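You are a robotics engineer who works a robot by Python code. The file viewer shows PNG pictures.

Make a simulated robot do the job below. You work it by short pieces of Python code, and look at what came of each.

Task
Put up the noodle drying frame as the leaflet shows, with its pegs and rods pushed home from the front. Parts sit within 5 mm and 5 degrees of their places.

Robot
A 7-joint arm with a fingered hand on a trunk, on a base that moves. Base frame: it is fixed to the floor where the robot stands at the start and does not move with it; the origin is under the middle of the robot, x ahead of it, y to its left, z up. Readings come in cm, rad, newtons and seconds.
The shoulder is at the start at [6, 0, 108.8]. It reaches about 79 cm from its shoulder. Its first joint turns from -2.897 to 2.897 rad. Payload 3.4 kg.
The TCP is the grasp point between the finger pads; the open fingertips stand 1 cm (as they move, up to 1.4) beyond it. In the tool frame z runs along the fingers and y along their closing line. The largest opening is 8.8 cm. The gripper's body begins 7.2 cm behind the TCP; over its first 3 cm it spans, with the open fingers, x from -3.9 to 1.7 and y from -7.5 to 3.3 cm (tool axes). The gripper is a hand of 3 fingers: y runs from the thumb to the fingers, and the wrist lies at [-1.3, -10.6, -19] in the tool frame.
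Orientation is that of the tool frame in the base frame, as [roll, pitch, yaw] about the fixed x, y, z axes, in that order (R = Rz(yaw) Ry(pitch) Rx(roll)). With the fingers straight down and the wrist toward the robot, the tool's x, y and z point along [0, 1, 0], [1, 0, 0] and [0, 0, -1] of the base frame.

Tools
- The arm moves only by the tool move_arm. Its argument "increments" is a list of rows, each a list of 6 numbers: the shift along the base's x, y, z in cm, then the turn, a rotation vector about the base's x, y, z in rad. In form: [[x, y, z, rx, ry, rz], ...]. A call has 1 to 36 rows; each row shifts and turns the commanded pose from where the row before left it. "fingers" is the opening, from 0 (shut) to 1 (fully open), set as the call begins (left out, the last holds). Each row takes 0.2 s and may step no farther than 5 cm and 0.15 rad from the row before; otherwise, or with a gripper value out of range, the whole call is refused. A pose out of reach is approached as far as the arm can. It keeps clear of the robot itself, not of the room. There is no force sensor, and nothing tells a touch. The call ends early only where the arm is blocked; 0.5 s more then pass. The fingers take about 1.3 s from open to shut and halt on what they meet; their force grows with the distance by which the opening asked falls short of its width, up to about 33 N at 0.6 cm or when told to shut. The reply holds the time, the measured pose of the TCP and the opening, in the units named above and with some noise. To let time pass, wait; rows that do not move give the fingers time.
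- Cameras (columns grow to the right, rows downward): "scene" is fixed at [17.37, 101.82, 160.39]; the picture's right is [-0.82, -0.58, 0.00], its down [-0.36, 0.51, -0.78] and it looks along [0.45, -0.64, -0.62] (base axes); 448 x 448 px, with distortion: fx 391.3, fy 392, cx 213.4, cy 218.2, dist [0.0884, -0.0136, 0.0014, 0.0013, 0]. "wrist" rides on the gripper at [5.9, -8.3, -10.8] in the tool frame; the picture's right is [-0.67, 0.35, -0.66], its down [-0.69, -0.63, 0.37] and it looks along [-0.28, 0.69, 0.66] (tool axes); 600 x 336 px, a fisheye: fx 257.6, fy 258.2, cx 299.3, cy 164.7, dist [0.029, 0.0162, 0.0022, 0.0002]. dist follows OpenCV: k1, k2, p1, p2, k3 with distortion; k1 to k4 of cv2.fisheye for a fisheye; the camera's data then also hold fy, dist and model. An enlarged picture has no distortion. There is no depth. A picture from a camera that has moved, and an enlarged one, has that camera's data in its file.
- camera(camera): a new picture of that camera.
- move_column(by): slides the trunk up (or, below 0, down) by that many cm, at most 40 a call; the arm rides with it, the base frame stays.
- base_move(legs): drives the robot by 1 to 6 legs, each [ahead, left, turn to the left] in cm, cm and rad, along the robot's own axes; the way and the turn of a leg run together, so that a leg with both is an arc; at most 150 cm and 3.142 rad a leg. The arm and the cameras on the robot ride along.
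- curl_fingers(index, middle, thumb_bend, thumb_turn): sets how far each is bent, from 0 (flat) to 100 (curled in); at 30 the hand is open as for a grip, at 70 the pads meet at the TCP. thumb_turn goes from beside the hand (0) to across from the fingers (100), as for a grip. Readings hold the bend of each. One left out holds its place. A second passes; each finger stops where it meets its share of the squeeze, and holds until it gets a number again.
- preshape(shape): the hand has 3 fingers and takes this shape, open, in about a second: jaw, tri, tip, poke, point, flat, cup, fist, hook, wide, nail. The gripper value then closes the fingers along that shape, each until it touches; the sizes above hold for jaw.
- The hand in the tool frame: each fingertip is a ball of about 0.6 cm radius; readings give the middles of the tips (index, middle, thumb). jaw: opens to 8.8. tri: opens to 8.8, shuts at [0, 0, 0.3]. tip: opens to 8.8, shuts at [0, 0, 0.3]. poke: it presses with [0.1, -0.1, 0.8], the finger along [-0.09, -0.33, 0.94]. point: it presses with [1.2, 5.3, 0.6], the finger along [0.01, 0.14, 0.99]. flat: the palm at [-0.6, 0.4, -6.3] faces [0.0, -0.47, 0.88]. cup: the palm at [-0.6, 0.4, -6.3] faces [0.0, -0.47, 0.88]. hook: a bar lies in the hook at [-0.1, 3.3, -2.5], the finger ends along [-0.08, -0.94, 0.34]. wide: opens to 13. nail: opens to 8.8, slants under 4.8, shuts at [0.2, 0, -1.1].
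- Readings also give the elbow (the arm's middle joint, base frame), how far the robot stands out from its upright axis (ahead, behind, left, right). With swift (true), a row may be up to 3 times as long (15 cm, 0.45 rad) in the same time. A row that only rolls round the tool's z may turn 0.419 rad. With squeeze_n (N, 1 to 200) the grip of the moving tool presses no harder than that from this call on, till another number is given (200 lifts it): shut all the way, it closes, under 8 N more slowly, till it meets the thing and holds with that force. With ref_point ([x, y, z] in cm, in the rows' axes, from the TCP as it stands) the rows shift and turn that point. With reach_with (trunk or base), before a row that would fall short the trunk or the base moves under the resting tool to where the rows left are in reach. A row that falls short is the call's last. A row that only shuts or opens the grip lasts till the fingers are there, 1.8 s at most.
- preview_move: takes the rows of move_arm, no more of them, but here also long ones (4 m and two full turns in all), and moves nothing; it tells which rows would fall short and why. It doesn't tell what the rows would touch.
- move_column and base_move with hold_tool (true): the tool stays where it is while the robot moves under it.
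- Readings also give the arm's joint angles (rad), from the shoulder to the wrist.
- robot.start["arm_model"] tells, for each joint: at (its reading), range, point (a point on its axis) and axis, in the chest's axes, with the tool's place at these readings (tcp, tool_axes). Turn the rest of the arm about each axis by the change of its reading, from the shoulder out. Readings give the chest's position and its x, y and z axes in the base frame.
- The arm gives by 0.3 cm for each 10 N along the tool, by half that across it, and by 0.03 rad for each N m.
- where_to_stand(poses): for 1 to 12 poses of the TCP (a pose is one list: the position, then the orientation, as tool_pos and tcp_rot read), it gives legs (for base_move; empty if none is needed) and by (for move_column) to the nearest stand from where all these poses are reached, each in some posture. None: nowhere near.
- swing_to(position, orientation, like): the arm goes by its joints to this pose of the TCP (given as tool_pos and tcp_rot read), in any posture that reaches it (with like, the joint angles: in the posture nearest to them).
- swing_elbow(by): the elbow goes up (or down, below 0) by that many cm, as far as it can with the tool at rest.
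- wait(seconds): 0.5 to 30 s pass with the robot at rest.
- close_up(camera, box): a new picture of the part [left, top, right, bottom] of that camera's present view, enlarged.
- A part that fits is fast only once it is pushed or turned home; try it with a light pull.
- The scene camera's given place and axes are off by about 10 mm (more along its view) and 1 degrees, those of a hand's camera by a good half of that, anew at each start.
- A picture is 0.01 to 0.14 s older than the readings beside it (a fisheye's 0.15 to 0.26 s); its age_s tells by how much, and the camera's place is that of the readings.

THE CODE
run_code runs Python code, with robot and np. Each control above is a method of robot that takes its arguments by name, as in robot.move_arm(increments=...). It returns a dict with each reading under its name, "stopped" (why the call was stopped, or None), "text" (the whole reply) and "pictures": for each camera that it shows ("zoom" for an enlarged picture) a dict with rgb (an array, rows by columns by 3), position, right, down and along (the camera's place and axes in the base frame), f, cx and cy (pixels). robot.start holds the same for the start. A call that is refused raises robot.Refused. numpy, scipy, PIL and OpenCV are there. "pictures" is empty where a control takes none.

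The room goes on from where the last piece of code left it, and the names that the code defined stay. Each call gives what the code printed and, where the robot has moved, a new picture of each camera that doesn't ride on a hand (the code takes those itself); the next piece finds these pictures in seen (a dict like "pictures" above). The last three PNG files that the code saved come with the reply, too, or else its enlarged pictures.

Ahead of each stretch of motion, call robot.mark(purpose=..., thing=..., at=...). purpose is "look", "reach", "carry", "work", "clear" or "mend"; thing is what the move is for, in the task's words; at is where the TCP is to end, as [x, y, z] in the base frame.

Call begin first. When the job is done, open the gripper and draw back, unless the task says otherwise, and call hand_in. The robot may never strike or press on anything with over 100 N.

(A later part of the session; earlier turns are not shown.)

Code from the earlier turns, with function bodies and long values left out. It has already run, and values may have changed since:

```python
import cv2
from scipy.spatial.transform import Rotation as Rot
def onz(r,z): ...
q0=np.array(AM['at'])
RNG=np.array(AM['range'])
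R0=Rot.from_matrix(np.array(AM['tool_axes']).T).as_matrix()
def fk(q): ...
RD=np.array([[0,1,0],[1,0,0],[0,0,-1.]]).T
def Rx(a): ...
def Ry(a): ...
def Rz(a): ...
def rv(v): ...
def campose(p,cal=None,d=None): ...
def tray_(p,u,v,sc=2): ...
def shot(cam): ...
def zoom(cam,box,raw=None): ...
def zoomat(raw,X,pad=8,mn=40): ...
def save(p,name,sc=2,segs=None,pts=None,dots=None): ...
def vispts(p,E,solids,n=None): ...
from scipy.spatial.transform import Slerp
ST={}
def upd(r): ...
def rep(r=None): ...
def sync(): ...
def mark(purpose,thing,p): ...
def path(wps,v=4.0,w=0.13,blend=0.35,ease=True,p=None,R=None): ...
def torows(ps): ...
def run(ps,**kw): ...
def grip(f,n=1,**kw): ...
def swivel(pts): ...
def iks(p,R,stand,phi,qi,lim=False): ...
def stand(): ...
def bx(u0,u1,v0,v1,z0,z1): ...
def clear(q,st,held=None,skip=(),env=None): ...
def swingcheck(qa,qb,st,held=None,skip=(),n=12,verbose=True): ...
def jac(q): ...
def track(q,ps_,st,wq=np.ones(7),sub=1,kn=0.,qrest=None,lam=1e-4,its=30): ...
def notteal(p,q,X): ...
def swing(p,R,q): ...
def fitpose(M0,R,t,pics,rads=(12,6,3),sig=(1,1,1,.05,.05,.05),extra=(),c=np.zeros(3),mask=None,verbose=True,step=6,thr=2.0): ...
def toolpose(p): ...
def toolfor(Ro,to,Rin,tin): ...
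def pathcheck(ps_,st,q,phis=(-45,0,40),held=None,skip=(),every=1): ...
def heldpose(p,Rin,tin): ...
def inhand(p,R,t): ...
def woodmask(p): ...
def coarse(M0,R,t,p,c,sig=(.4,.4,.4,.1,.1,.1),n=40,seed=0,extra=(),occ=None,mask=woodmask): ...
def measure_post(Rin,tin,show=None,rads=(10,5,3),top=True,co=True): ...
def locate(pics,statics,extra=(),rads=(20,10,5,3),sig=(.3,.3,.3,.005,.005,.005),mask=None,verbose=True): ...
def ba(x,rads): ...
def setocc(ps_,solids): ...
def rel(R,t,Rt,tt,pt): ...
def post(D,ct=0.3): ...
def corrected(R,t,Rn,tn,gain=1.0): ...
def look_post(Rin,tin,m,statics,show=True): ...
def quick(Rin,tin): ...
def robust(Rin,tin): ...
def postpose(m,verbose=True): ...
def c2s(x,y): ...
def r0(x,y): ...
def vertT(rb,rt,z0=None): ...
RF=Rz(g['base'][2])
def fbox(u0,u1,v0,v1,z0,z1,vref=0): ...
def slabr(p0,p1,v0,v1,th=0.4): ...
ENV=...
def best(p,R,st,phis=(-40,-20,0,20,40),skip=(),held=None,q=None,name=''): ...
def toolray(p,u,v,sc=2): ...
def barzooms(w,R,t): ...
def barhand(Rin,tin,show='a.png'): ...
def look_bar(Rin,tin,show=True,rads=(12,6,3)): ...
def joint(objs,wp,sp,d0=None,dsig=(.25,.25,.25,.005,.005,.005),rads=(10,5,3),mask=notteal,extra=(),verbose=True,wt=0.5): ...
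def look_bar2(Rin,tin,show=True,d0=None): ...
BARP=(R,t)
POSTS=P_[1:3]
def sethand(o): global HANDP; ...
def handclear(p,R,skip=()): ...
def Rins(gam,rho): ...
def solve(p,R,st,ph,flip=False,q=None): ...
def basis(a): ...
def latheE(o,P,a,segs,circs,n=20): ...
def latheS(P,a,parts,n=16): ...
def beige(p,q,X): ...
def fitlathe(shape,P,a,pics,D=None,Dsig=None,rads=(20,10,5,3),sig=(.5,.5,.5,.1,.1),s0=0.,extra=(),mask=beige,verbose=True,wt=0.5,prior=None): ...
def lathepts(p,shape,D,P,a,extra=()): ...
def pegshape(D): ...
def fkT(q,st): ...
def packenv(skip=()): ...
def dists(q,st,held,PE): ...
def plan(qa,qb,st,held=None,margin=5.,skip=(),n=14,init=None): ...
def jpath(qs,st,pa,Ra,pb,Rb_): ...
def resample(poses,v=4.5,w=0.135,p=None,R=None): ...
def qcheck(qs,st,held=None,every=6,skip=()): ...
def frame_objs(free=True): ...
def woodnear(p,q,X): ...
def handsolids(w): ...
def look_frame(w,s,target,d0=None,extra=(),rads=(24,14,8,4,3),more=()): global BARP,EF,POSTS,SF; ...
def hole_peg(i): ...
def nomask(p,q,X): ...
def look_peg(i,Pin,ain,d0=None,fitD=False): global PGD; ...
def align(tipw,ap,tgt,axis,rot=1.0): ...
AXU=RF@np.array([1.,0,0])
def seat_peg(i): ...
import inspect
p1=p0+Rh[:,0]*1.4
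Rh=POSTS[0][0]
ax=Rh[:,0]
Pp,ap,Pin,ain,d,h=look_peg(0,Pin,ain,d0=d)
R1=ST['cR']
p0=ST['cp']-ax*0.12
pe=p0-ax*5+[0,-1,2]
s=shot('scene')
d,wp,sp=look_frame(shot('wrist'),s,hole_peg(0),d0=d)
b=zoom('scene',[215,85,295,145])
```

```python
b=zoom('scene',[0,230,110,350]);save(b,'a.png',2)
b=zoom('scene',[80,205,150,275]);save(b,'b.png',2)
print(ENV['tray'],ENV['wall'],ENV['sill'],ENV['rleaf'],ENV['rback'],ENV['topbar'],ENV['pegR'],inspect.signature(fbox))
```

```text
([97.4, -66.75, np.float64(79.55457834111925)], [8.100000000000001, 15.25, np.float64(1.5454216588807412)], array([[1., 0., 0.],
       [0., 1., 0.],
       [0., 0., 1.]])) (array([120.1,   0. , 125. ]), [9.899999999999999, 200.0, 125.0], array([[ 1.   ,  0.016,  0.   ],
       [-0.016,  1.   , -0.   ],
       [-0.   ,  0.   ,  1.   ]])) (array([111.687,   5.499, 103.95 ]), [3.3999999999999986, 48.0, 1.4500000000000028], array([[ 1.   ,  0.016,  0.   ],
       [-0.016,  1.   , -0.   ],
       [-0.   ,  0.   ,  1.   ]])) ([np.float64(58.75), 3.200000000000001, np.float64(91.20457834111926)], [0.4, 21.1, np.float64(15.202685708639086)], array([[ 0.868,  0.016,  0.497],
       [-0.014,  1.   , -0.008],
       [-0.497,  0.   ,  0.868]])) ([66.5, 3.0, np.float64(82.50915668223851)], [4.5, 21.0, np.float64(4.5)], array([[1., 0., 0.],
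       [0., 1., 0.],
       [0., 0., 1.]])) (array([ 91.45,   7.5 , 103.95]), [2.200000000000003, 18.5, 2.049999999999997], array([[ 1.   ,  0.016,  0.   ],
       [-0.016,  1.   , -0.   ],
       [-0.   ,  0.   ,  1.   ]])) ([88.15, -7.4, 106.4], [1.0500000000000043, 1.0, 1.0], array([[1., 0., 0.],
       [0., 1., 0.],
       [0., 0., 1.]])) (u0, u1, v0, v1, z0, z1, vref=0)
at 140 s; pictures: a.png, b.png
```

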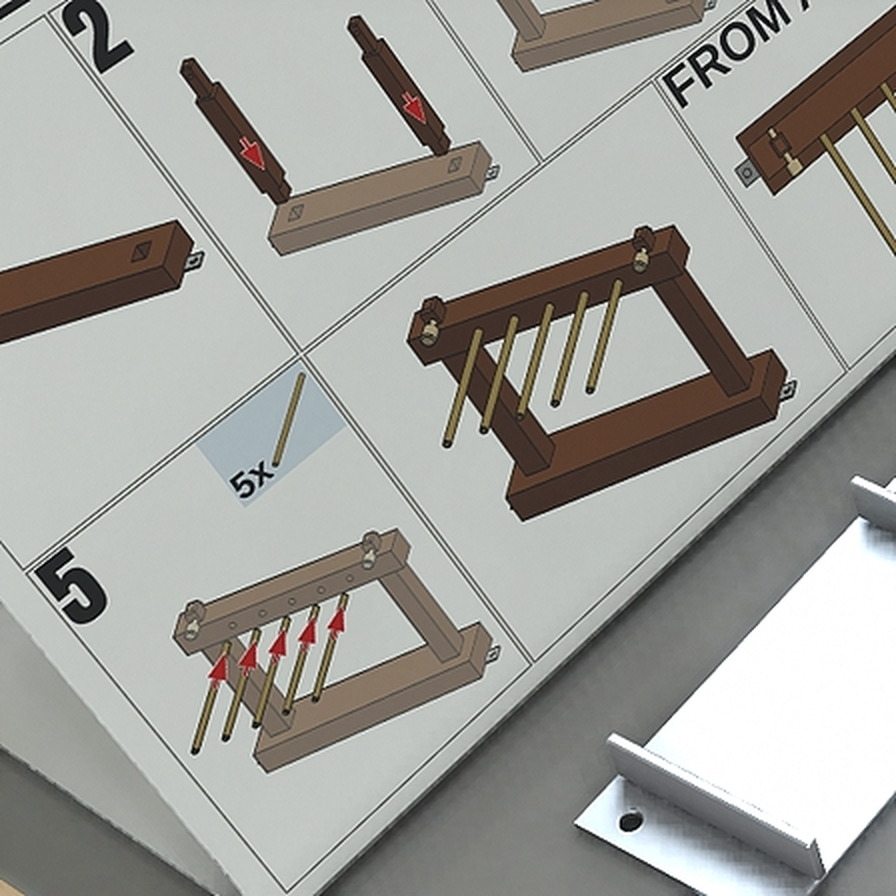

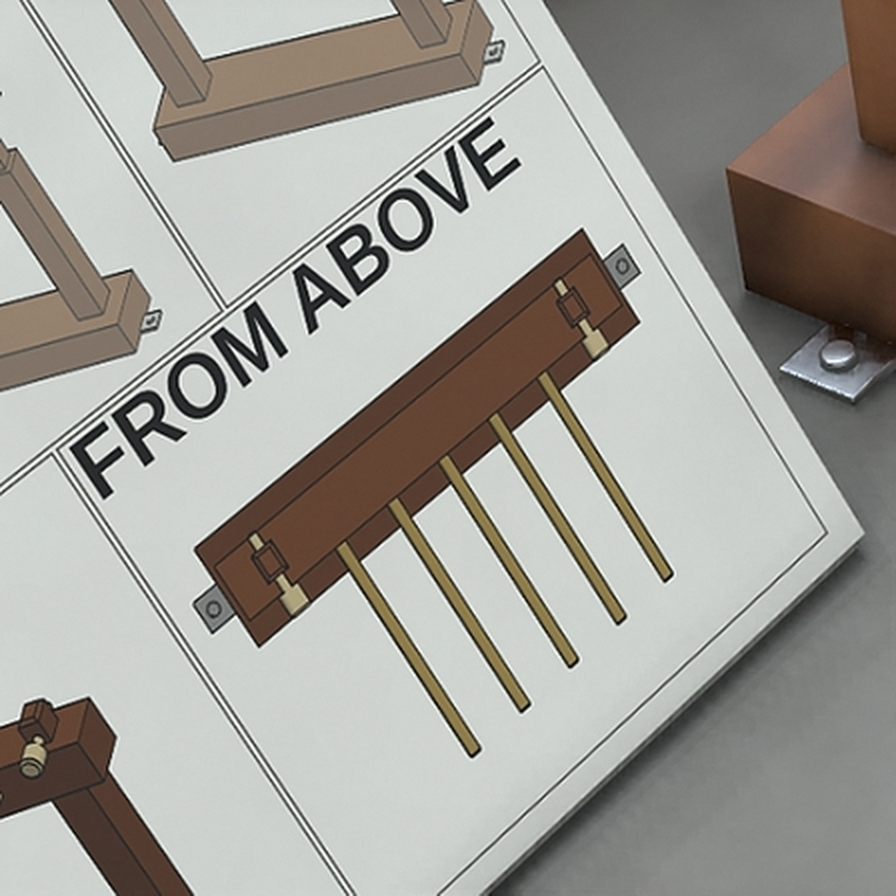

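```python
ENV['pegL']=bx(87.5,89.7,21.5,23.5,105.4,107.4)
def hole_rod(k): return BARP[1]+BARP[0]@[-2.2,(2-k)*4.99,2.0]   # k=0 leftmost
def Rpick(tl,lean=15): return RF@Ry(-tl)@Rx(-lean)@RD
print(Rpick(10).round(2))
sethand(2.4)
st=np.array([43,-41,-0.002,111.2])
for u in(90.6,97,103.4):
  for tl in(0,10):
    R=Rpick(tl);p=np.array([u,-62.5,80.5]);s_=''
    for phi in(-40,-20,0,20):
        q=solve(p,R,st,phi)
        s_+=' |%d %s %s'%(phi,None if q is None else q[[0,3,4,5,6]].round(1),None if q is None else clear(q,st,skip=('tray','table'))[0])
    print(u,tl,s_)
for k in(0,2,4):
  for tl in(0,10):
    R=Rz(90)@Rpick(tl)
    for du in(-10.5,-5.5):
      p=hole_rod(k)+AXU*du;s_=''
      for phi in(-40,-20,0,20):
        q=solve(p,R,st,phi)
        s_+=' |%d %s %s'%(phi,None if q is None else q[[0,3,4,5,6]].round(1),None if q is None else clear(q,st)[0])
      print(k,tl,du,s_)
print(RNG)
```

```text
[[ 0.06  0.98  0.16]
 [ 0.97 -0.02 -0.26]
 [-0.25  0.17 -0.95]]
no solution
no solution
no solution
no solution
90.6 0  |-40 [ 0.2  0.2 -0.5 -1.2 -0.2] (-10.6, 'wall', 'hand') |-20 [-2.9  0.2  3.   1.2  3. ] (-10.6, 'wall', 'hand') |0 [-2.8  0.2 -3.   1.2  3.1] (-10.6, 'wall', 'hand') |20 [-2.9  0.2 -0.1 -1.2 -0.1] (-10.6, 'wall', 'hand')
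no solution
no solution
no solution
no solution
90.6 10  |-40 [ 0.4  0.2 -1.5  1.1 -3.1] (-10.6, 'wall', 'hand') |-20 [-2.9  0.2 -0.3 -1.2 -0.1] (-10.6, 'wall', 'hand') |0 [-2.8  0.2 -2.6  1.2  3.1] (-10.6, 'wall', 'hand') |20 [-2.7  0.2 -2.2  1.2  3.1] (-10.6, 'wall', 'hand')
no solution
no solution
no solution
no solution
97 0  |-40 [ 0.2  0.2 -0.5 -1.2 -0.2] (-13.0, 'wall', 'hand') |-20 [-2.9  0.2  3.   1.2  3. ] (-13.0, 'wall', 'hand') |0 [-2.9  0.2 -2.7  1.2  3.1] (-13.0, 'wall', 'hand') |20 [ 0.2  0.2 -2.9 -1.  -0.1] (-13.0, 'wall', 'hand')
no solution
no solution
no solution
no solution
97 10  |-40 [-2.9  0.2  2.7  1.2  3. ] (-13.1, 'wall', 'hand') |-20 [ 2.  -0.2 -1.3  2.   3. ] (-10.2, 'wall', 'hand') |0 [-2.8  0.2  2.6 -1.  -0. ] (-13.1, 'wall', 'hand') |20 [-2.8  0.2 -2.4  1.1  3.1] (-13.1, 'wall', 'hand')
no solution
no solution
no solution
no solution
103.4 0  |-40 [ 0.3  0.2  1.5 -1.   0. ] (-14.1, 'wall', 'hand') |-20 [-3.   0.2 -0.3 -1.1 -0.1] (-14.1, 'wall', 'hand') |0 [-2.9  0.2 -2.8  1.1  3.1] (-14.1, 'wall', 'hand') |20 [-2.9  0.2 -2.6  1.1  3.1] (-14.1, 'wall', 'hand')
no solution
no solution
no solution
no solution
103.4 10  |-40 [ 0.1  0.2 -0.5 -1.1 -0.2] (-13.8, 'wall', 'hand') |-20 [0.1 0.2 1.  0.9 2.9] (-13.8, 'wall', 'hand') |0 [ 0.2  0.2 -2.9  1.1  3.1] (-13.8, 'wall', 'hand') |20 [ 0.3  0.2  0.5 -1.1 -0. ] (-13.8, 'wall', 'hand')
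no solution
no solution
no solution
no solution
0 0 -10.5  |-40 [1.7 0.2 2.6 1.1 3.1] (3.1, 'table', 'wrist') |-20 [ 1.8  0.2  2.7 -0.9  0. ] (3.1, 'table', 'wrist') |0 [ 1.8  0.2 -3.   1.2  3.1] (3.1, 'table', 'wrist') |20 [ 1.7  0.2 -2.9 -0.9 -0.1] (3.1, 'table', 'wrist')
no solution
no solution
no solution
no solution
0 0 -5.5  |-40 [1.7 0.2 2.6 1.1 3.1] (0.8, 'pegL', 'tip') |-20 [ 1.8  0.2  2.7 -0.9  0.1] (0.8, 'pegL', 'tip') |0 [ 1.7  0.2 -0.1 -1.1  0. ] (0.8, 'pegL', 'tip') |20 [ 1.7  0.2 -2.9 -0.9 -0. ] (0.8, 'pegL', 'tip')
no solution
no solution
no solution
no solution
0 10 -10.5  |-40 [-1.2  0.2  2.3 -0.9  0.1] (4.3, 'table', 'wrist') |-20 [-1.3  0.2 -0.3  0.9 -3.1] (4.2, 'table', 'wrist') |0 [-1.3  0.2  0.1  0.9  3.1] (4.2, 'table', 'wrist') |20 [ 1.8  0.2 -3.  -0.9 -0. ] (4.3, 'table', 'wrist')
no solution
no solution
no solution
no solution
0 10 -5.5  |-40 [ 1.9  0.2  2.3 -0.9  0.1] (0.6, 'pegL', 'tip') |-20 [-1.3  0.2 -0.4  0.9 -3.1] (0.6, 'pegL', 'tip') |0 [-1.3  0.2  0.   0.9 -3.1] (0.6, 'pegL', 'tip') |20 [ 1.8  0.2 -3.  -0.9 -0. ] (0.6, 'pegL', 'tip')
no solution
no solution
no solution
no solution
2 0 -10.5  |-40 [1.8 0.2 2.6 1.3 3. ] (1.7, 'pegL', 'finger') |-20 [1.9 0.2 2.9 1.3 3.1] (1.7, 'pegL', 'finger') |0 [ 1.9  0.2 -0.1  1.1  3.1] (1.7, 'pegL', 'finger') |20 [ 2.   0.2 -2.7  1.3  3.1] (1.7, 'pegL', 'finger')
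no solution
no solution
no solution
no solution
2 0 -5.5  |-40 [ 2.   0.2 -0.8  1.1 -3.1] (-0.8, 'postL', 'finger') |-20 [1.9 0.2 2.9 1.2 3.1] (-0.8, 'postL', 'finger') |0 [ 2.   0.2 -2.8  1.2 -3.1] (-0.8, 'postL', 'finger') |20 [1.9 0.2 0.3 1.  3.1] (-0.8, 'postL', 'finger')
no solution
no solution
no solution
no solution
2 10 -10.5  |-40 [-1.3  0.2 -0.7 -1.2 -0.1] (1.8, 'pegL', 'finger') |-20 [ 2.   0.2 -0.5  1.   3.1] (1.8, 'pegL', 'finger') |0 [ 2.   0.2 -2.4  1.2 -3.1] (1.8, 'pegL', 'finger') |20 [-1.2  0.2 -2.9 -1.  -0.1] (1.8, 'pegL', 'finger')
no solution
no solution
no solution
no solution
2 10 -5.5  |-40 [-1.3  0.2 -0.7 -1.2 -0.1] (0.2, 'postL', 'finger') |-20 [ 2.   0.2 -0.5  1.  -3.1] (0.2, 'postL', 'finger') |0 [-1.1  0.2 -1.   1.1 -3.1] (0.2, 'postL', 'finger') |20 [-1.2  0.2 -3.  -1.  -0. ] (0.2, 'postL', 'finger')
no solution
no solution
no solution
no solution
4 0 -10.5  |-40 [2.  0.2 2.5 1.3 3. ] (0.6, 'topbar', 'finger') |-20 [ 2.1  0.2 -0.5  1.1  3.1] (0.6, 'topbar', 'finger') |0 [ 2.   0.2 -0.1  1.1  3.1] (0.6, 'topbar', 'finger') |20 [-1.2  0.2  0.4  1.1  3. ] (0.6, 'topbar', 'finger')
no solution
no solution
no solution
no solution
4 0 -5.5  |-40 [-1.1  0.2  2.5  1.3  3. ] (-0.0, 'topbar', 'tip') |-20 [ 2.1  0.2 -0.5  1.1 -3.1] (-0.0, 'topbar', 'tip') |0 [ 2.1  0.2 -0.1 -1.3 -0.1] (-0.0, 'topbar', 'tip') |20 [ 2.   0.2 -3.  -1.1 -0.1] (-0.0, 'topbar', 'tip')
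no solution
no solution
no solution
no solution
4 10 -10.5  |-40 [2.  0.2 2.4 1.3 3. ] (1.3, 'topbar', 'tip') |-20 [ 2.2  0.2 -2.5  1.3  3.1] (1.3, 'topbar', 'tip') |0 [ 2.2  0.2 -2.3  1.3 -3.1] (1.3, 'topbar', 'tip') |20 [ 2.1  0.2 -2.9  1.3  3.1] (1.3, 'topbar', 'tip')
no solution
no solution
no solution
no solution
4 10 -5.5  |-40 [2.  0.2 2.4 1.3 3. ] (1.0, 'topbar', 'tip') |-20 [ 2.2  0.2 -0.6  1.1 -3.1] (1.0, 'topbar', 'tip') |0 [ 2.2  0.2 -2.4  1.3 -3.1] (1.0, 'topbar', 'tip') |20 [ 2.2  0.2 -2.7  1.3 -3.1] (1.0, 'topbar', 'tip')
[[-2.862  2.862]
 [-1.466  2.059]
 [-2.566  2.566]
 [ 0.035  2.566]
 [-2.862  2.862]
 [-2.007  2.007]
 [-3.002  3.002]]
at 140 s; pictures: none, as the robot has not moved
```

```python
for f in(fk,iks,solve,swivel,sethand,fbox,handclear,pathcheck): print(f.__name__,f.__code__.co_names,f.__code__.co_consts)
print(robot.start['arm_model'])
```

```text
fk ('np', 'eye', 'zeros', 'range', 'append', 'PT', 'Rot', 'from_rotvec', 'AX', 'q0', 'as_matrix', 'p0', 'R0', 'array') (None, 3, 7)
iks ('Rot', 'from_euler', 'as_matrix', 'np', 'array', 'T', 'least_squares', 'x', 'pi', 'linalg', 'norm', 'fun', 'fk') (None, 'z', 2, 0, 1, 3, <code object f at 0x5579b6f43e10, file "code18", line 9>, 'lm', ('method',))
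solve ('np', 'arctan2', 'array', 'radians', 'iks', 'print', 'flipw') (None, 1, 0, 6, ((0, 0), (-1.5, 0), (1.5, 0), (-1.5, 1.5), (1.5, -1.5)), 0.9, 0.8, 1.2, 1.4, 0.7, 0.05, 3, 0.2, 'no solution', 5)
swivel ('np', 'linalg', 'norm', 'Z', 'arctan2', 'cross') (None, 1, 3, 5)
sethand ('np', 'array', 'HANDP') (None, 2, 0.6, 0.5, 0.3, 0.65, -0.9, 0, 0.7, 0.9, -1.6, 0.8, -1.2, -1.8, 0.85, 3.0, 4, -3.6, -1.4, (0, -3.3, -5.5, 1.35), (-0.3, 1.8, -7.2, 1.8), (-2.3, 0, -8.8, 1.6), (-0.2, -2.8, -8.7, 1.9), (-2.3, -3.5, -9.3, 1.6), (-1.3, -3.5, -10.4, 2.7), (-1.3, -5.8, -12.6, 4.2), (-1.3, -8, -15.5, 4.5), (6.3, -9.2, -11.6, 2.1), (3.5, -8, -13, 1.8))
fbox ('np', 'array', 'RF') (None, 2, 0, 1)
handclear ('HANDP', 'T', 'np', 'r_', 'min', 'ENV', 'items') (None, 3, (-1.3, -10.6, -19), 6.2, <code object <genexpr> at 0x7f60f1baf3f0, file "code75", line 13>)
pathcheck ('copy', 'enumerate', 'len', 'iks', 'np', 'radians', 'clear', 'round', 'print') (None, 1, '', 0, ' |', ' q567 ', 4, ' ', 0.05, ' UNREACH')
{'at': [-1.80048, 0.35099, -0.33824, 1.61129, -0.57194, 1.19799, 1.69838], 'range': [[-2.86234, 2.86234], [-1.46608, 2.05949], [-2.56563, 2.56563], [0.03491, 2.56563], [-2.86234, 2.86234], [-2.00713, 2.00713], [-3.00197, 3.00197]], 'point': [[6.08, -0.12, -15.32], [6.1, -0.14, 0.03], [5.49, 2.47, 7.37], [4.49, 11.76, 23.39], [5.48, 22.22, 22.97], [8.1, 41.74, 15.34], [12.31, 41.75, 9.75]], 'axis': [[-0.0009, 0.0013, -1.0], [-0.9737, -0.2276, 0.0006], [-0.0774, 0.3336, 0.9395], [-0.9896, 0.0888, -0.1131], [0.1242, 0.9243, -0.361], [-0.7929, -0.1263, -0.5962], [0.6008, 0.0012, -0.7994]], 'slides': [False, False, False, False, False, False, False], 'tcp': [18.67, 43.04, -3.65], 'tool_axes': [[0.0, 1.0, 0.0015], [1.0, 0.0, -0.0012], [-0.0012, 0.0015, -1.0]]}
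at 140 s; pictures: none, as the robot has not moved
```

```python
am=robot.start['arm_model'];print(R0,q0)
_FK=dict(PT=np.array(am['point'],float),AX=np.array(am['axis'],float)/np.linalg.norm(am['axis'],axis=1)[:,None],q0=np.array(am['at'],float),p0=np.array(am['tcp'],float),R0=Rot.from_matrix(np.array(am['tool_axes']).T).as_matrix(),np=np,Rot=Rot,__builtins__=__builtins__)
import types
fk=types.FunctionType(fk.__code__,_FK,'fk',fk.__defaults__)
print(fkT(ST['q'],stand())[0],ST['p'])
st=np.array([43,-41,-0.002,111.2])
for u in(90.6,97,103.4):
  for tl in(0,10):
    R=Rpick(tl);p=np.array([u,-62.5,80.5]);s_=''
    for phi in(-40,-20,0):
        q=solve(p,R,st,phi)
        s_+=' |%d %s %s'%(phi,None if q is None else q[[0,3,4,5,6]].round(1),None if q is None else clear(q,st,skip=('tray','table'))[0])
    print(u,tl,s_)
for k in(0,2,4):
  for tl in(0,10):
    R=Rz(90)@Rpick(tl)
    for du in(-10.5,-5.5):
      p=hole_rod(k)+AXU*du;s_=''
      for phi in(-40,-20,0):
        q=solve(p,R,st,phi)
        s_+=' |%d %s %s'%(phi,None if q is None else q[[0,3,4,5,6]].round(1),None if q is None else clear(q,st)[0])
      print(k,tl,du,s_)
```

```text
[[ 0.     1.    -0.001]
 [ 1.     0.     0.001]
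 [ 0.001 -0.001 -1.   ]] [-1.8    0.351 -0.338  1.611 -0.572  1.198  1.698]
[ 83.922  21.229 108.727] [ 83.712  21.666 108.5  ]
90.6 0  |-40 [ 1.2  2.  -2.5  0.4  1.4] (4.3, 'g1', 'hand') |-20 [ 0.9  2.  -2.9  0.3  2. ] (4.3, 'g1', 'hand') |0 [0.5 2.  2.8 0.3 2.9] (4.3, 'g1', 'hand')
90.6 10  |-40 [ 1.3  2.  -3.   0.5  1.9] (4.2, 'g1', 'hand') |-20 [1.  2.  3.  0.5 2.4] (4.2, 'g1', 'hand') |0 [0.6 2.  2.8 0.6 2.9] (4.2, 'g1', 'hand')
97 0  |-40 [ 1.   1.7 -2.2  0.4  1.2] (4.4, 'g1h', 'hand') |-20 [ 0.8  1.7 -2.5  0.2  1.7] (4.4, 'g1h', 'hand') |0 [0.4 1.7 2.8 0.2 3. ] (4.4, 'g1h', 'hand')
97 10  |-40 [ 1.1  1.8 -2.8  0.5  1.8] (4.2, 'g1h', 'hand') |-20 [0.8 1.8 3.1 0.4 2.4] (4.2, 'g1h', 'hand') |0 [0.5 1.8 2.8 0.5 3. ] (4.2, 'g1h', 'hand')
103.4 0  |-40 [ 0.9  1.4 -1.8  0.4  0.8] (1.5, 'wall', 'finger') |-20 [ 0.6  1.4 -1.6  0.2  0.9] (1.5, 'wall', 'finger') |0 [ 0.4  1.4  1.1  0.  -1.5] (1.5, 'wall', 'finger')
103.4 10  |-40 [ 0.9  1.5 -2.6  0.4  1.5] (2.1, 'wall', 'finger') |-20 [ 0.7  1.5 -2.9  0.3  2.2] (2.1, 'wall', 'finger') |0 [0.4 1.5 2.8 0.3 3. ] (2.1, 'wall', 'finger')
0 0 -10.5  |-40 [-0.8  0.7 -0.7  0.8 -0.3] (7.1, 'pegL', 'finger') |-20 [-0.9  0.7 -0.3  0.8 -0.5] (7.1, 'pegL', 'finger') |0 [-1.1  0.7  0.1  0.8 -0.6] (7.1, 'pegL', 'finger')
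no solution
no solution
no solution
0 0 -5.5  |-40 [-0.9  0.2 -0.7  1.  -0.6] (2.7, 'pegL', 'finger') |-20 [-0.9  0.2 -0.3  1.  -0.6] (2.7, 'pegL', 'finger') |0 [-1.   0.2  0.   1.  -0.7] (2.7, 'pegL', 'finger')
0 10 -10.5  |-40 [-0.6  1.  -0.8  0.5 -0.2] (6.0, 'rleaf', 'cam') |-20 [-0.8  1.  -0.2  0.4 -0.5] (6.0, 'rleaf', 'cam') |0 [-1.1  1.   0.4  0.5 -0.8] (6.0, 'rleaf', 'cam')
0 10 -5.5  |-40 [-0.7  0.8 -0.6  0.6 -0.5] (2.4, 'pegL', 'finger') |-20 [-0.8  0.8 -0.1  0.6 -0.7] (2.4, 'pegL', 'finger') |0 [-1.   0.8  0.4  0.6 -0.9] (2.4, 'pegL', 'finger')
2 0 -10.5  |-40 [-0.3  1.4 -0.9  0.6 -0.1] (7.6, 'rleaf', 'cam') |-20 [-0.6  1.4 -0.3  0.5 -0.5] (7.6, 'rleaf', 'cam') |0 [-1.   1.4  0.3  0.5 -0.9] (7.6, 'rleaf', 'cam')
2 0 -5.5  |-40 [-0.3  1.2 -0.7  0.7 -0.4] (3.9, 'topbar', 'tip') |-20 [-0.6  1.2 -0.2  0.6 -0.7] (3.9, 'topbar', 'tip') |0 [-0.9  1.2  0.4  0.6 -1. ] (3.9, 'topbar', 'tip')
2 10 -10.5  |-40 [-0.2  1.6 -1.   0.4 -0. ] (6.0, 'rleaf', 'cam') |-20 [-0.4  1.6 -0.1  0.3 -0.6] (6.0, 'rleaf', 'cam') |0 [-0.9  1.6  0.8  0.3 -1.4] (6.0, 'rleaf', 'cam')
2 10 -5.5  |-40 [-0.2  1.4 -0.7  0.4 -0.4] (3.9, 'topbar', 'tip') |-20 [-0.5  1.4  0.1  0.3 -0.9] (3.9, 'topbar', 'tip') |0 [-0.9  1.4  0.8  0.4 -1.4] (3.9, 'topbar', 'tip')
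4 0 -10.5  |-40 [ 0.2  1.9 -0.9  0.5 -0.2] (7.5, 'rleaf', 'cam') |-20 [-0.   1.9 -0.2  0.4 -0.6] (7.5, 'rleaf', 'cam') |0 [-0.8  1.9  0.6  0.4 -1.3] (7.5, 'rleaf', 'cam')
4 0 -5.5  |-40 [ 0.1  1.7 -0.7  0.6 -0.4] (3.5, 'pegR', 'finger') |-20 [-0.1  1.7 -0.1  0.5 -0.9] (3.5, 'pegR', 'finger') |0 [-0.8  1.7  0.6  0.5 -1.3] (3.5, 'pegR', 'finger')
4 10 -10.5  |-40 [ 0.4  2.  -1.   0.3 -0.1] (6.0, 'rleaf', 'cam') |-20 [ 0.2  2.   0.3  0.2 -1.2] (6.0, 'rleaf', 'cam') |0 [-0.8  2.   1.2  0.4 -1.9] (6.0, 'rleaf', 'cam')
4 10 -5.5  |-40 [ 0.3  1.8 -0.6  0.3 -0.5] (3.4, 'pegR', 'finger') |-20 [ 0.   1.8  0.4  0.3 -1.4] (3.4, 'pegR', 'finger') |0 [-0.7  1.8  1.1  0.5 -1.8] (3.4, 'pegR', 'finger')
at 140 s; pictures: none, as the robot has not moved
```

```python
sethand(3.7)
stB=np.array([44,-40.5,-0.002,111.2])
RPK=Rpick(10);RIN=Rz(90)@RPK
Rm=Slerp([0,1],Rot.from_matrix([ST['cR'],Rz(70)@RPK]))(0.5).as_matrix()
pm=np.array([77,6,116.])
pp=path([(ST['cp']+[-3,-3,4],Slerp([0,1],Rot.from_matrix([ST['cR'],Rm]))(0.25).as_matrix()),(pm,Rm)])
print(len(pp),robot.preview_move(increments=torows(pp))['text'])
pathcheck(pp,stand(),ST['q'],phis=(-45,-20,0))
for stt in([33.5,-30,0,111.2],[33.5,-40.5,0,111.2],[39,-40.5,0,111.2],stB):
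    dd=np.r_[np.array(stt[:2])-stand()[:2],0];print(stt,clear(solve(pm+dd,Rm,np.array(stt),-30),np.array(stt))[:2])
```

```text
9 every row is in reach
fingertips at the last pose, as now bent (base frame): [[75.8, 14.9, 114.5], [76.7, 15.6, 115.5], [76.7, 10.8, 117.1]]
0 [ 83.  21. 110.]  |-45 q567 [-1.8  1.1 -1. ] (3.7, 'pegL', 'tip') |-20 q567 [-1.5  0.9 -1. ] (3.7, 'pegL', 'tip') |0 q567 [-1.1  0.7 -1.1] (3.7, 'pegL', 'tip')
1 [ 81.  19. 111.]  |-45 q567 [-1.7  1.2 -1. ] (5.6, 'pegL', 'tip') |-20 q567 [-1.4  0.9 -1. ] (5.6, 'pegL', 'tip') |0 q567 [-1.   0.7 -1.1] (5.6, 'pegL', 'tip')
2 [ 80.  17. 113.]  |-45 q567 [-1.6  1.2 -0.9] (7.4, 'pegL', 'tip') |-20 q567 [-1.3  0.9 -0.9] (7.4, 'pegL', 'tip') |0 q567 [-0.9  0.7 -1.1] (7.4, 'pegL', 'tip')
3 [ 80.  15. 113.]  |-45 q567 [-1.6  1.2 -0.8] (8.9, 'pegL', 'tip') |-20 q567 [-1.2  0.9 -0.9] (8.9, 'pegL', 'tip') |0 q567 [-0.8  0.7 -1. ] (8.9, 'pegL', 'tip')
4 [ 79.  13. 114.]  |-45 q567 [-1.5  1.1 -0.8] (10.5, 'rleaf', 'finger') |-20 q567 [-1.1  0.8 -0.8] (10.5, 'rleaf', 'finger') |0 q567 [-0.7  0.7 -1. ] (10.5, 'rleaf', 'finger')
5 [ 78.  11. 115.]  |-45 q567 [-1.4  1.1 -0.7] (10.9, 'rleaf', 'finger') |-20 q567 [-1.1  0.8 -0.8] (10.9, 'rleaf', 'finger') |0 q567 [-0.6  0.6 -1.1] (10.9, 'rleaf', 'finger')
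6 [ 78.   9. 115.]  |-45 q567 [-1.4  1.1 -0.6] (11.6, 'rleaf', 'finger') |-20 q567 [-1.   0.8 -0.8] (11.6, 'rleaf', 'finger') |0 q567 [-0.5  0.6 -1.1] (11.6, 'rleaf', 'finger')
7 [ 77.   7. 116.]  |-45 q567 [-1.3  1.  -0.6] (12.3, 'rleaf', 'finger') |-20 q567 [-0.9  0.8 -0.8] (12.3, 'rleaf', 'finger') |0 q567 [-0.4  0.6 -1.1] (12.3, 'rleaf', 'finger')
8 [ 77.   6. 116.]  |-45 q567 [-1.2  1.  -0.6] (12.6, 'rleaf', 'finger') |-20 q567 [-0.8  0.7 -0.8] (12.6, 'rleaf', 'finger') |0 q567 [-0.3  0.6 -1.1] (12.6, 'rleaf', 'finger')
[33.5, -30, 0, 111.2] [(12.7, 'rleaf', 'finger'), (13.0, 'pegR', 'tip')]
[33.5, -40.5, 0, 111.2] [(11.8, 'pegR', 'tip'), (12.7, 'rleaf', 'finger')]
[39, -40.5, 0, 111.2] [(8.3, 'pegR', 'tip'), (9.0, 'postR', 'tip')]
[ 44.    -40.5    -0.002 111.2  ] [(6.2, 'postR', 'tip'), (6.9, 'pegR', 'tip')]
at 140 s; pictures: scene
```

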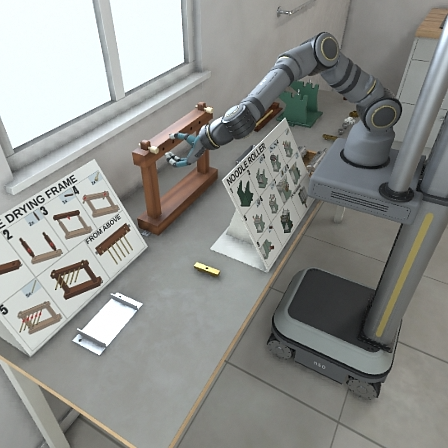

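```python
mark('reach','rod',(90.6,-62.5,80.6))
run(pp,fingers=0.28)
r=upd(robot.base_move(legs=[[1.0,-19.1,0],[9.5,0,0]]));sync();rep()
s=shot('scene');w=shot('wrist')
b=zoom('scene',[220,92,290,140]);save(b,'a.png',2);save(w,'b.png',1.6)
```

```text
t=142.6 stop=None tcp=[ 77.06   5.57 116.39] w=2.58 q=[ 0.92  0.26  1.83  1.86 -0.71  0.72 -0.88] elbow=[ 46. -24. 137.] base=[ 33.475 -21.377  -0.002] chestz=111.2 err=[ 0.06 -0.43  0.39] rot=[ 0.23 -0.01  0.16]
t=145.0 stop=None tcp=[ 87.4  -13.01 116.34] w=2.58 q=[ 0.92  0.26  1.83  1.86 -0.72  0.72 -0.88] elbow=[ 56. -42. 137.] base=[ 44.002 -39.65   -0.001] chestz=111.2 err=[0. 0. 0.] rot=[0. 0. 0.]
at 145 s; pictures: scene, a.png, b.png
```

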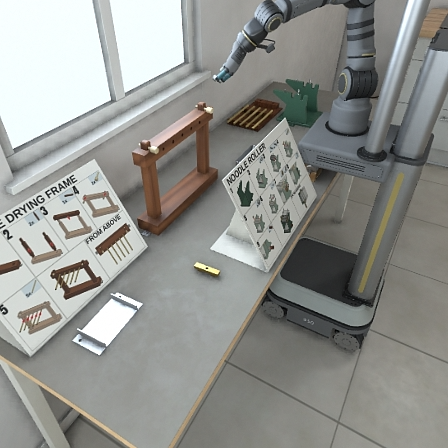

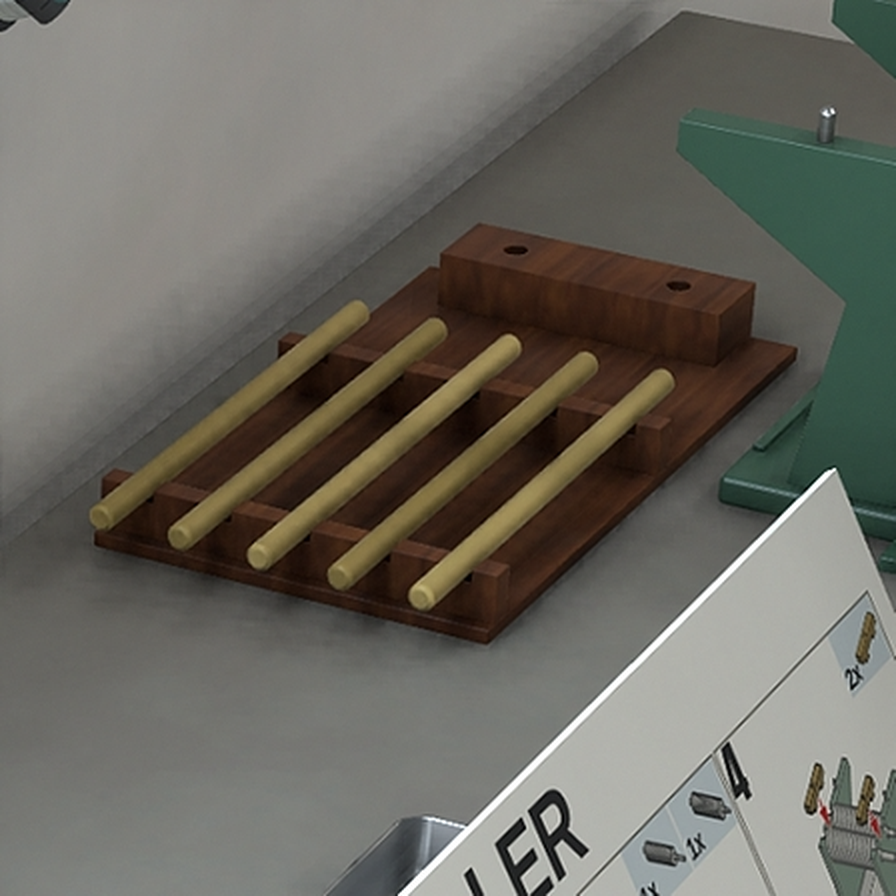

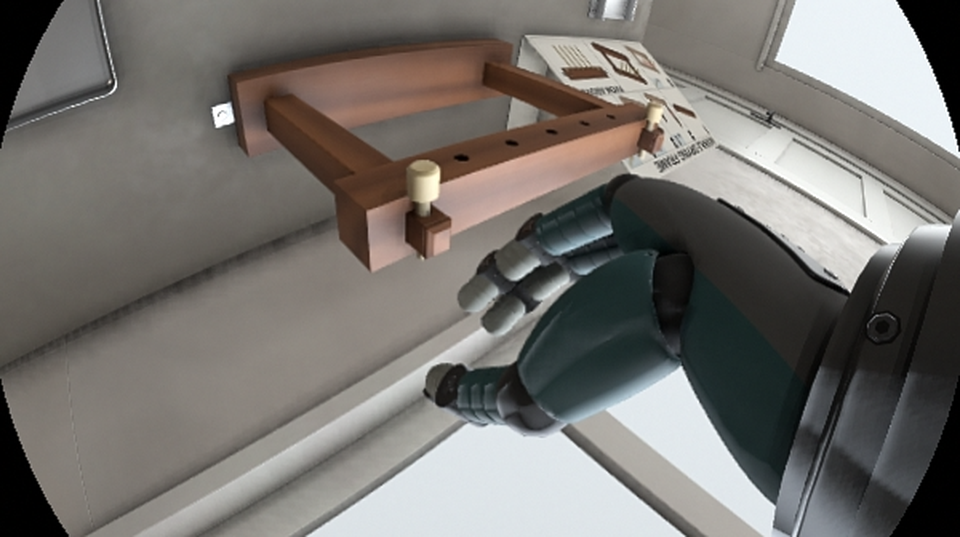

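```python
def rodshape(D):
    r,L,ch=D
    return [(ch,L-ch,r)],[(0,r-ch*0.8),(ch,r),(L-ch,r),(L,r-ch*0.8)],[[(0,r-ch*0.8),(ch,r),(L-ch,r),(L,r-ch*0.8)]]
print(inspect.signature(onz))
def _onz(p,x,y,z,sc=2):
    o,dv=tray_(p,x,y,sc);return o+dv*(z-o[2])/dv[2]
near=[(422,599),(341,578),(259,557),(180,538),(100,518)];far=[(665,380),(588,363),(511,346),(436,330),(360,312)]
RODS=[]
for n_,f_ in zip(near,far):
    A=_onz(b,*n_,80.5);B=_onz(b,*f_,80.5);print(A.round(2),B.round(2),np.linalg.norm(A-B).round(2));RODS.append((A,(B-A)/np.linalg.norm(B-A)))
RDm=np.array([0.5,21.6,0.15])
out=[]
for A,a_ in RODS:
    P_,a2,D_=fitlathe(rodshape,A,a_,[b],RDm,Dsig=[.05,.6,.02],rads=(8,5,3),sig=(.3,.5,.01,.02,.002),s0=10,mask=None,prior=lambda P,a:[(P[2]-80.5)*100,a[2]*1000])
    print(P_.round(2),a2.round(3),D_.round(2));out.append((P_,a2,D_))
save(b,'a.png',2,pts=np.vstack([lathepts(b,rodshape,D_,P_,a2) for P_,a2,D_ in out]))
```

```text
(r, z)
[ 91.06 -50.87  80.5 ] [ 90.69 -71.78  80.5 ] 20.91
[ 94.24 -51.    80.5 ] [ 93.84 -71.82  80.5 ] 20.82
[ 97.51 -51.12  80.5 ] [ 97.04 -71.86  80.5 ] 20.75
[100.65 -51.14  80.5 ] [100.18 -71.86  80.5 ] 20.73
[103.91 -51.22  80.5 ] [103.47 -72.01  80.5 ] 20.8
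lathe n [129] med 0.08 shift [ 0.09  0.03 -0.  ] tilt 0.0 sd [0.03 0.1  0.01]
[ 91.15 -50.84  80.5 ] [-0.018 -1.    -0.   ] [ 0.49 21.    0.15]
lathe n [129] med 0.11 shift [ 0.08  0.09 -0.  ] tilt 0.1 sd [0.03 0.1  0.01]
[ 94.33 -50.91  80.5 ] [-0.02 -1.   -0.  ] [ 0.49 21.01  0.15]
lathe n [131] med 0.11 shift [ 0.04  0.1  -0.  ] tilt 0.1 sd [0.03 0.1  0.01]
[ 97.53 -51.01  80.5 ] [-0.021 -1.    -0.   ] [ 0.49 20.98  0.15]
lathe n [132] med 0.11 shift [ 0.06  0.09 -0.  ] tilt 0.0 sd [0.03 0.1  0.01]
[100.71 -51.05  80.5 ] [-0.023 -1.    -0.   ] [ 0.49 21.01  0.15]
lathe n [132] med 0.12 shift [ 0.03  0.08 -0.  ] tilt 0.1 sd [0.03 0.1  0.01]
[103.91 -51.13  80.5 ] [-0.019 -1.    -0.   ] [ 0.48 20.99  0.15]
at 145 s; pictures: a.png
```

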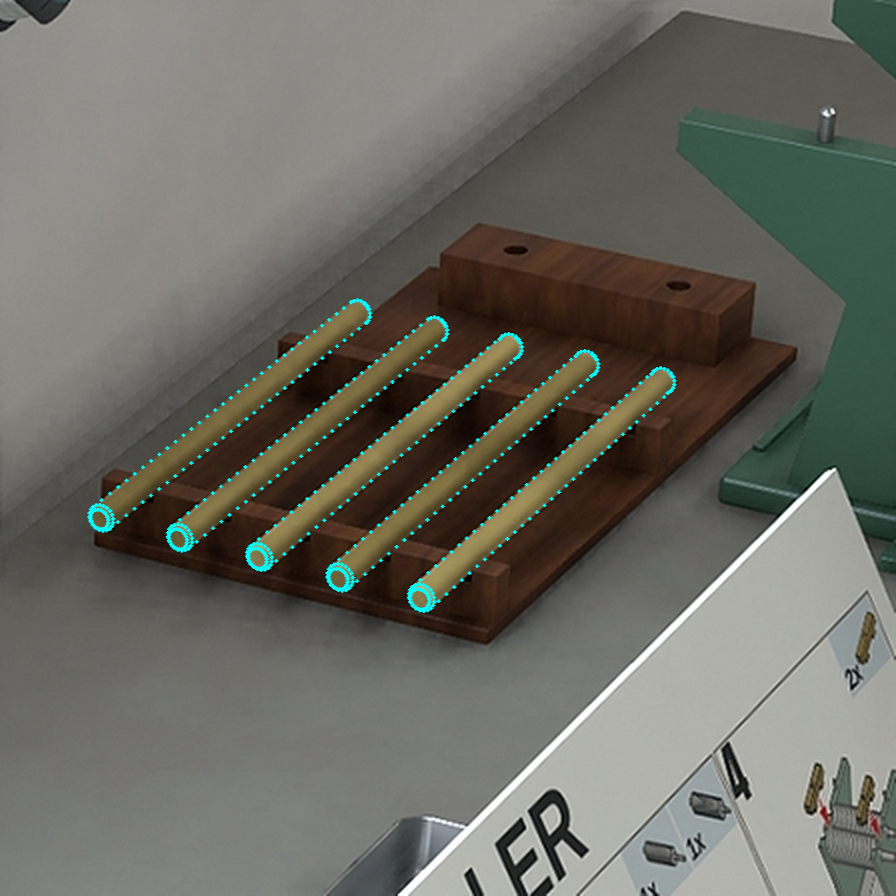

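```python
RDm=np.array([0.495,21.0,0.15]);AR=np.array([-0.02,-1,0]);AR/=np.linalg.norm(AR)
RODS=[(o_[0]+AR*0,AR.copy()) for o_ in out]
GS=12.0 # grip at 12 cm from rear end
RPK=Rz(np.degrees(np.arctan2(AR[0],-AR[1])))@Ry(-10)@Rx(-15)@RD;print(RPK.T@AR)
def pickpose(i,yin=-0.08,zin=0.05): return RODS[i][0]+RODS[i][1]*GS-RPK@[0,yin,zin]
sethand(2.0)
pg=pickpose(0);pre=pg-RPK[:,2]*3.5
qa=ST['q'].copy()
for phi in(-60,-40,-20):
    qb=solve(pre,RPK,stand(),phi);print(phi,qb)
qb=solve(pre,RPK,stand(),-40)
qb2=qb.copy();qb2[4]+=np.pi*(1 if qb[4]<0 else -1);qb2[5]*=-1;qb2[6]-=np.pi*np.sign(qb[6]);print(qb2,np.degrees(swivel(fk(qa)[2])))
wps=[(np.array([86.5,-34,110.]),Slerp([0,1],Rot.from_matrix([ST['cR'],RPK]))(0.5).as_matrix()),(pre-RPK[:,2]*7,RPK),(pre,RPK)]
pp=path(wps,v=4.5,w=0.14);print(len(pp))
pp+=[pp[-1]]*2
print(robot.preview_move(increments=torows(pp))['text'])
pathcheck(pp,stand(),ST['q'],phis=(-50,-25,0))
```

```text
[-0.966 -0.     0.259]
-60 [ 1.612  1.24   1.053  2.125 -2.7    0.566  1.267]
-40 [ 1.399  0.977  0.826  2.125 -2.962  0.477  1.807]
-20 [1.065 0.778 0.48  2.125 2.977 0.475 2.425]
[ 1.399  0.977  0.826  2.125  0.18  -0.477 -1.335] -17.249472992090467
17
every row is in reach
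fingertips at the last pose, as now bent (base frame): [[98.0, -52.2, 83.8], [98.0, -53.6, 84.1], [94.3, -52.9, 83.3]]
0 [ 87. -15. 116.]  |-50 q567 [-1.3  1.1 -0.5] (7.4, 'postR', 'tip') |-25 q567 [-0.9  0.8 -0.7] (7.4, 'postR', 'tip') |0 q567 [-0.3  0.6 -1.1] (7.4, 'postR', 'tip')
1 [ 87. -18. 115.]  |-50 q567 [-1.4  1.  -0.3] (8.6, 'postR', 'finger') |-25 q567 [-1.   0.7 -0.5] (8.6, 'postR', 'finger') |0 q567 [-0.4  0.5 -1. ] (8.6, 'postR', 'finger')
2 [ 87. -21. 114.]  |-50 q567 [-1.4  1.  -0.2] (9.9, 'postR', 'finger') |-25 q567 [-1.1  0.7 -0.3] (9.9, 'postR', 'finger') |0 q567 [-0.4  0.4 -0.8] (9.9, 'postR', 'finger')
3 [ 87. -24. 113.]  |-50 q567 [-1.5  1.  -0.1] (11.3, 'topbar', 'finger') |-25 q567 [-1.1  0.7 -0.2] (11.3, 'topbar', 'finger') |0 q567 [-0.4  0.4 -0.7] (11.3, 'topbar', 'finger')
4 [ 87. -27. 112.]  |-50 q567 [-1.5  1.   0.1] (13.0, 'topbar', 'finger') |-25 q567 [-1.2  0.6 -0.1] (13.0, 'topbar', 'finger') |0 q567 [-0.5  0.3 -0.6] (13.0, 'topbar', 'finger')
5 [ 87. -30. 111.]  |-50 q567 [-1.5  1.   0.2] (15.2, 'topbar', 'finger') |-25 q567 [-1.2  0.6  0.1] (15.2, 'topbar', 'finger') |0 q567 [-0.5  0.3 -0.5] (15.2, 'topbar', 'finger')
6 [ 87. -33. 110.]  |-50 q567 [-1.6  0.9  0.3] (16.3, 'rleaf', 'cam') |-25 q567 [-1.3  0.5  0.2] (16.3, 'rleaf', 'cam') |0 q567 [-0.5  0.2 -0.4] (16.3, 'rleaf', 'cam')
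7 [ 87. -36. 108.]  |-50 q567 [-1.7  0.8  0.4] (17.1, 'rleaf', 'cam') |-25 q567 [-1.4  0.5  0.4] (17.1, 'rleaf', 'cam') |0 q567 [-0.5  0.1 -0.4] (17.1, 'rleaf', 'cam')
8 [ 87. -40. 106.]  |-50 q567 [-1.8  0.8  0.5] (17.9, 'sill', 'finger') |-25 q567 [-1.6  0.4  0.6] (17.9, 'sill', 'finger') |0 q567 [-0.2  0.  -0.6] (17.9, 'sill', 'finger')
9 [ 87. -43. 103.]  |-50 q567 [-1.9  0.7  0.7] (17.0, 'sill', 'finger') |-25 q567 [-1.9  0.3  0.9] (17.0, 'sill', 'finger') |0 q567 [-0.5 -0.1 -0.2] (17.0, 'sill', 'finger')
10 [ 88. -47. 100.]  |-50 q567 [-2.1  0.6  0.8] (16.6, 'sill', 'finger') |-25 q567 [-2.3  0.3  1.3] (16.6, 'sill', 'finger') |0 q567 [-0.5 -0.2 -0.2] (16.6, 'sill', 'finger')
11 [ 88. -50.  98.]  |-50 q567 [-2.2  0.6  1. ] (15.7, 'tray', 'tip') |-25 q567 [-2.6  0.3  1.6] (15.7, 'tray', 'tip') |0 q567 [-0.5 -0.3 -0.2] (15.7, 'tray', 'tip')
12 [ 89. -54.  95.]  |-50 q567 [-2.4  0.6  1.1] (13.0, 'tray', 'tip') |-25 q567 [-2.8  0.3  1.9] (13.0, 'tray', 'tip') |0 q567 [-0.5 -0.4 -0.2] (13.0, 'tray', 'tip')
13 [ 89. -57.  93.]  |-50 q567 [-2.5  0.5  1.2] (10.0, 'g1h', 'tip') |-25 q567 [-2.9  0.4  2. ] (10.0, 'g1h', 'tip') |0 q567 [-0.5 -0.4 -0.1] (10.0, 'g1h', 'tip')
14 [ 89. -60.  89.]  |-50 q567 [-2.6  0.5  1.4] (7.0, 'g1h', 'tip') |-25 q567 [-3.   0.4  2.2] (7.0, 'g1h', 'tip') |0 q567 [-0.5 -0.5 -0.1] (7.0, 'g1h', 'tip')
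15 [ 90. -62.  85.]  |-50 q567 [-2.8  0.5  1.5] (3.1, 'tray', 'tip') |-25 q567 [3.1 0.4 2.2] (3.1, 'tray', 'tip') |0 q567 [-0.4 -0.5 -0.2] (3.1, 'tray', 'tip')
16 [ 90. -62.  84.]  |-50 q567 [-2.8  0.5  1.5] (1.6, 'tray', 'tip') |-25 q567 [3.1 0.5 2.3] (1.6, 'tray', 'tip') |0 q567 [-0.4 -0.6 -0.2] (1.6, 'tray', 'tip')
17 [ 90. -62.  84.]  |-50 q567 [-2.8  0.5  1.5] (1.6, 'tray', 'tip') |-25 q567 [3.1 0.5 2.3] (1.6, 'tray', 'tip') |0 q567 [-0.4 -0.6 -0.2] (1.6, 'tray', 'tip')
18 [ 90. -62.  84.]  |-50 q567 [-2.8  0.5  1.5] (1.6, 'tray', 'tip') |-25 q567 [3.1 0.5 2.3] (1.6, 'tray', 'tip') |0 q567 [-0.4 -0.6 -0.2] (1.6, 'tray', 'tip')
at 145 s; pictures: scene
```

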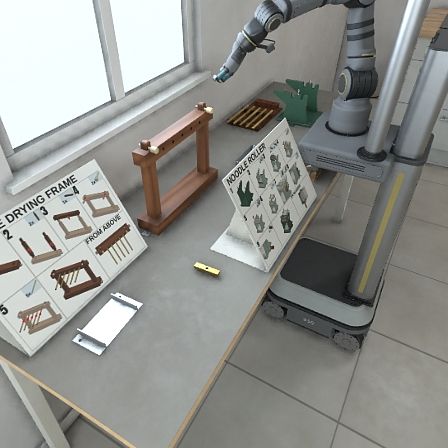

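```python
open('lib10.py','w').write('''
def rodshape(D):
    r,L,ch=D
    return [(ch,L-ch,r)],[(0,r-ch*0.8),(ch,r),(L-ch,r),(L,r-ch*0.8)],[[(0,r-ch*0.8),(ch,r),(L-ch,r),(L,r-ch*0.8)]]
def yellow(p,q,X):
    if '_yg' not in p:
        im=cv2.GaussianBlur(p['rgb'],(3,3),0).astype(float);m=(im[...,1]>im[...,2]*1.3+2)&(im[...,1]>im[...,0]*0.78)&(im[...,0]>im[...,1]*0.95)&(im[...,1]>25)
        p['_ym']=m;p['_yg']=cv2.dilate(cv2.erode(m.astype(np.uint8),np.ones((3,3),np.uint8)),np.ones((p.get('dil',21),)*2,np.uint8))
    return p['_yg'][np.clip(q[:,1].astype(int),0,p['rgb'].shape[0]-1),np.clip(q[:,0].astype(int),0,p['rgb'].shape[1]-1)]>0
def rodmodel(o,P,a):
    sh=rodshape(RDm);return latheE(o,P,a,sh[0],sh[1]),latheS(P,a,sh[2])
def tooltrue(w):
    tp,Rt=toolpose(w);d=w['d'];o=campose(w,d=np.zeros(6))[0];dR=rv(d[3:])
    return o+d[:3]+dR@(tp-o),dR@Rt
def look_rack(i,d0=None):
    w=shot('wrist');P,a=RODS[i];o=campose(w)[0]
    pics=[zoomat(w,[P+a*GS,P+a*(GS-5),P+a*(GS+4)],mn=120),zoomat(w,[P,P+a*3],mn=100),zoomat(w,[P+a*21,P+a*19],mn=90)]
    Ms=[rodmodel(o,*RODS[k]) for k in range(i,5)]
    d=locate(pics,Ms,rads=(30,20,10,5,3),sig=(.35,.35,.35,.004,.004,.004),mask=yellow)
    for p in pics+[w]: p['d']=d
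    tp,Rt=tooltrue(w);g=P+a*GS
    print('  grip point in tool',(Rt.T@(g-tp)).round(2),'axis',(Rt.T@a).round(3),'true-cmd',(tp-ST['cp']).round(2))
    E=np.concatenate([m[0] for m in Ms]);S=sum([m[1] for m in Ms],[])
    save(w,'a.png',1.6,pts=vispts(w,E,S));save(pics[0],'b.png',1.4,pts=vispts(pics[0],E,S))
    return tp,Rt,w
''');exec(open('lib10.py').read())
mark('reach','rod',pg)
run(pp,fingers=0.22)
tp,Rt,w=look_rack(0)
```

```text
t=149.7 stop=None tcp=[ 90.71 -61.55  83.81] w=1.91 q=[ 1.62  1.28  1.08  2.12 -2.66  0.59  1.2 ] elbow=[ 52. -65. 117.] base=[ 43.992 -39.649  -0.001] chestz=110.9 err=[ 0.3   0.36 -0.08] rot=[ 0.04 -0.    0.04]
locate n [377, 214, 181] med 0.22 [ 0.04  0.05 -0.05] [-0.17 -0.32 -0.18]
  grip point in tool [-0.22 -0.4   3.52] axis [-0.964  0.006  0.266] true-cmd [ 0.3   0.22 -0.03]
at 150 s; pictures: scene, a.png, b.png
```

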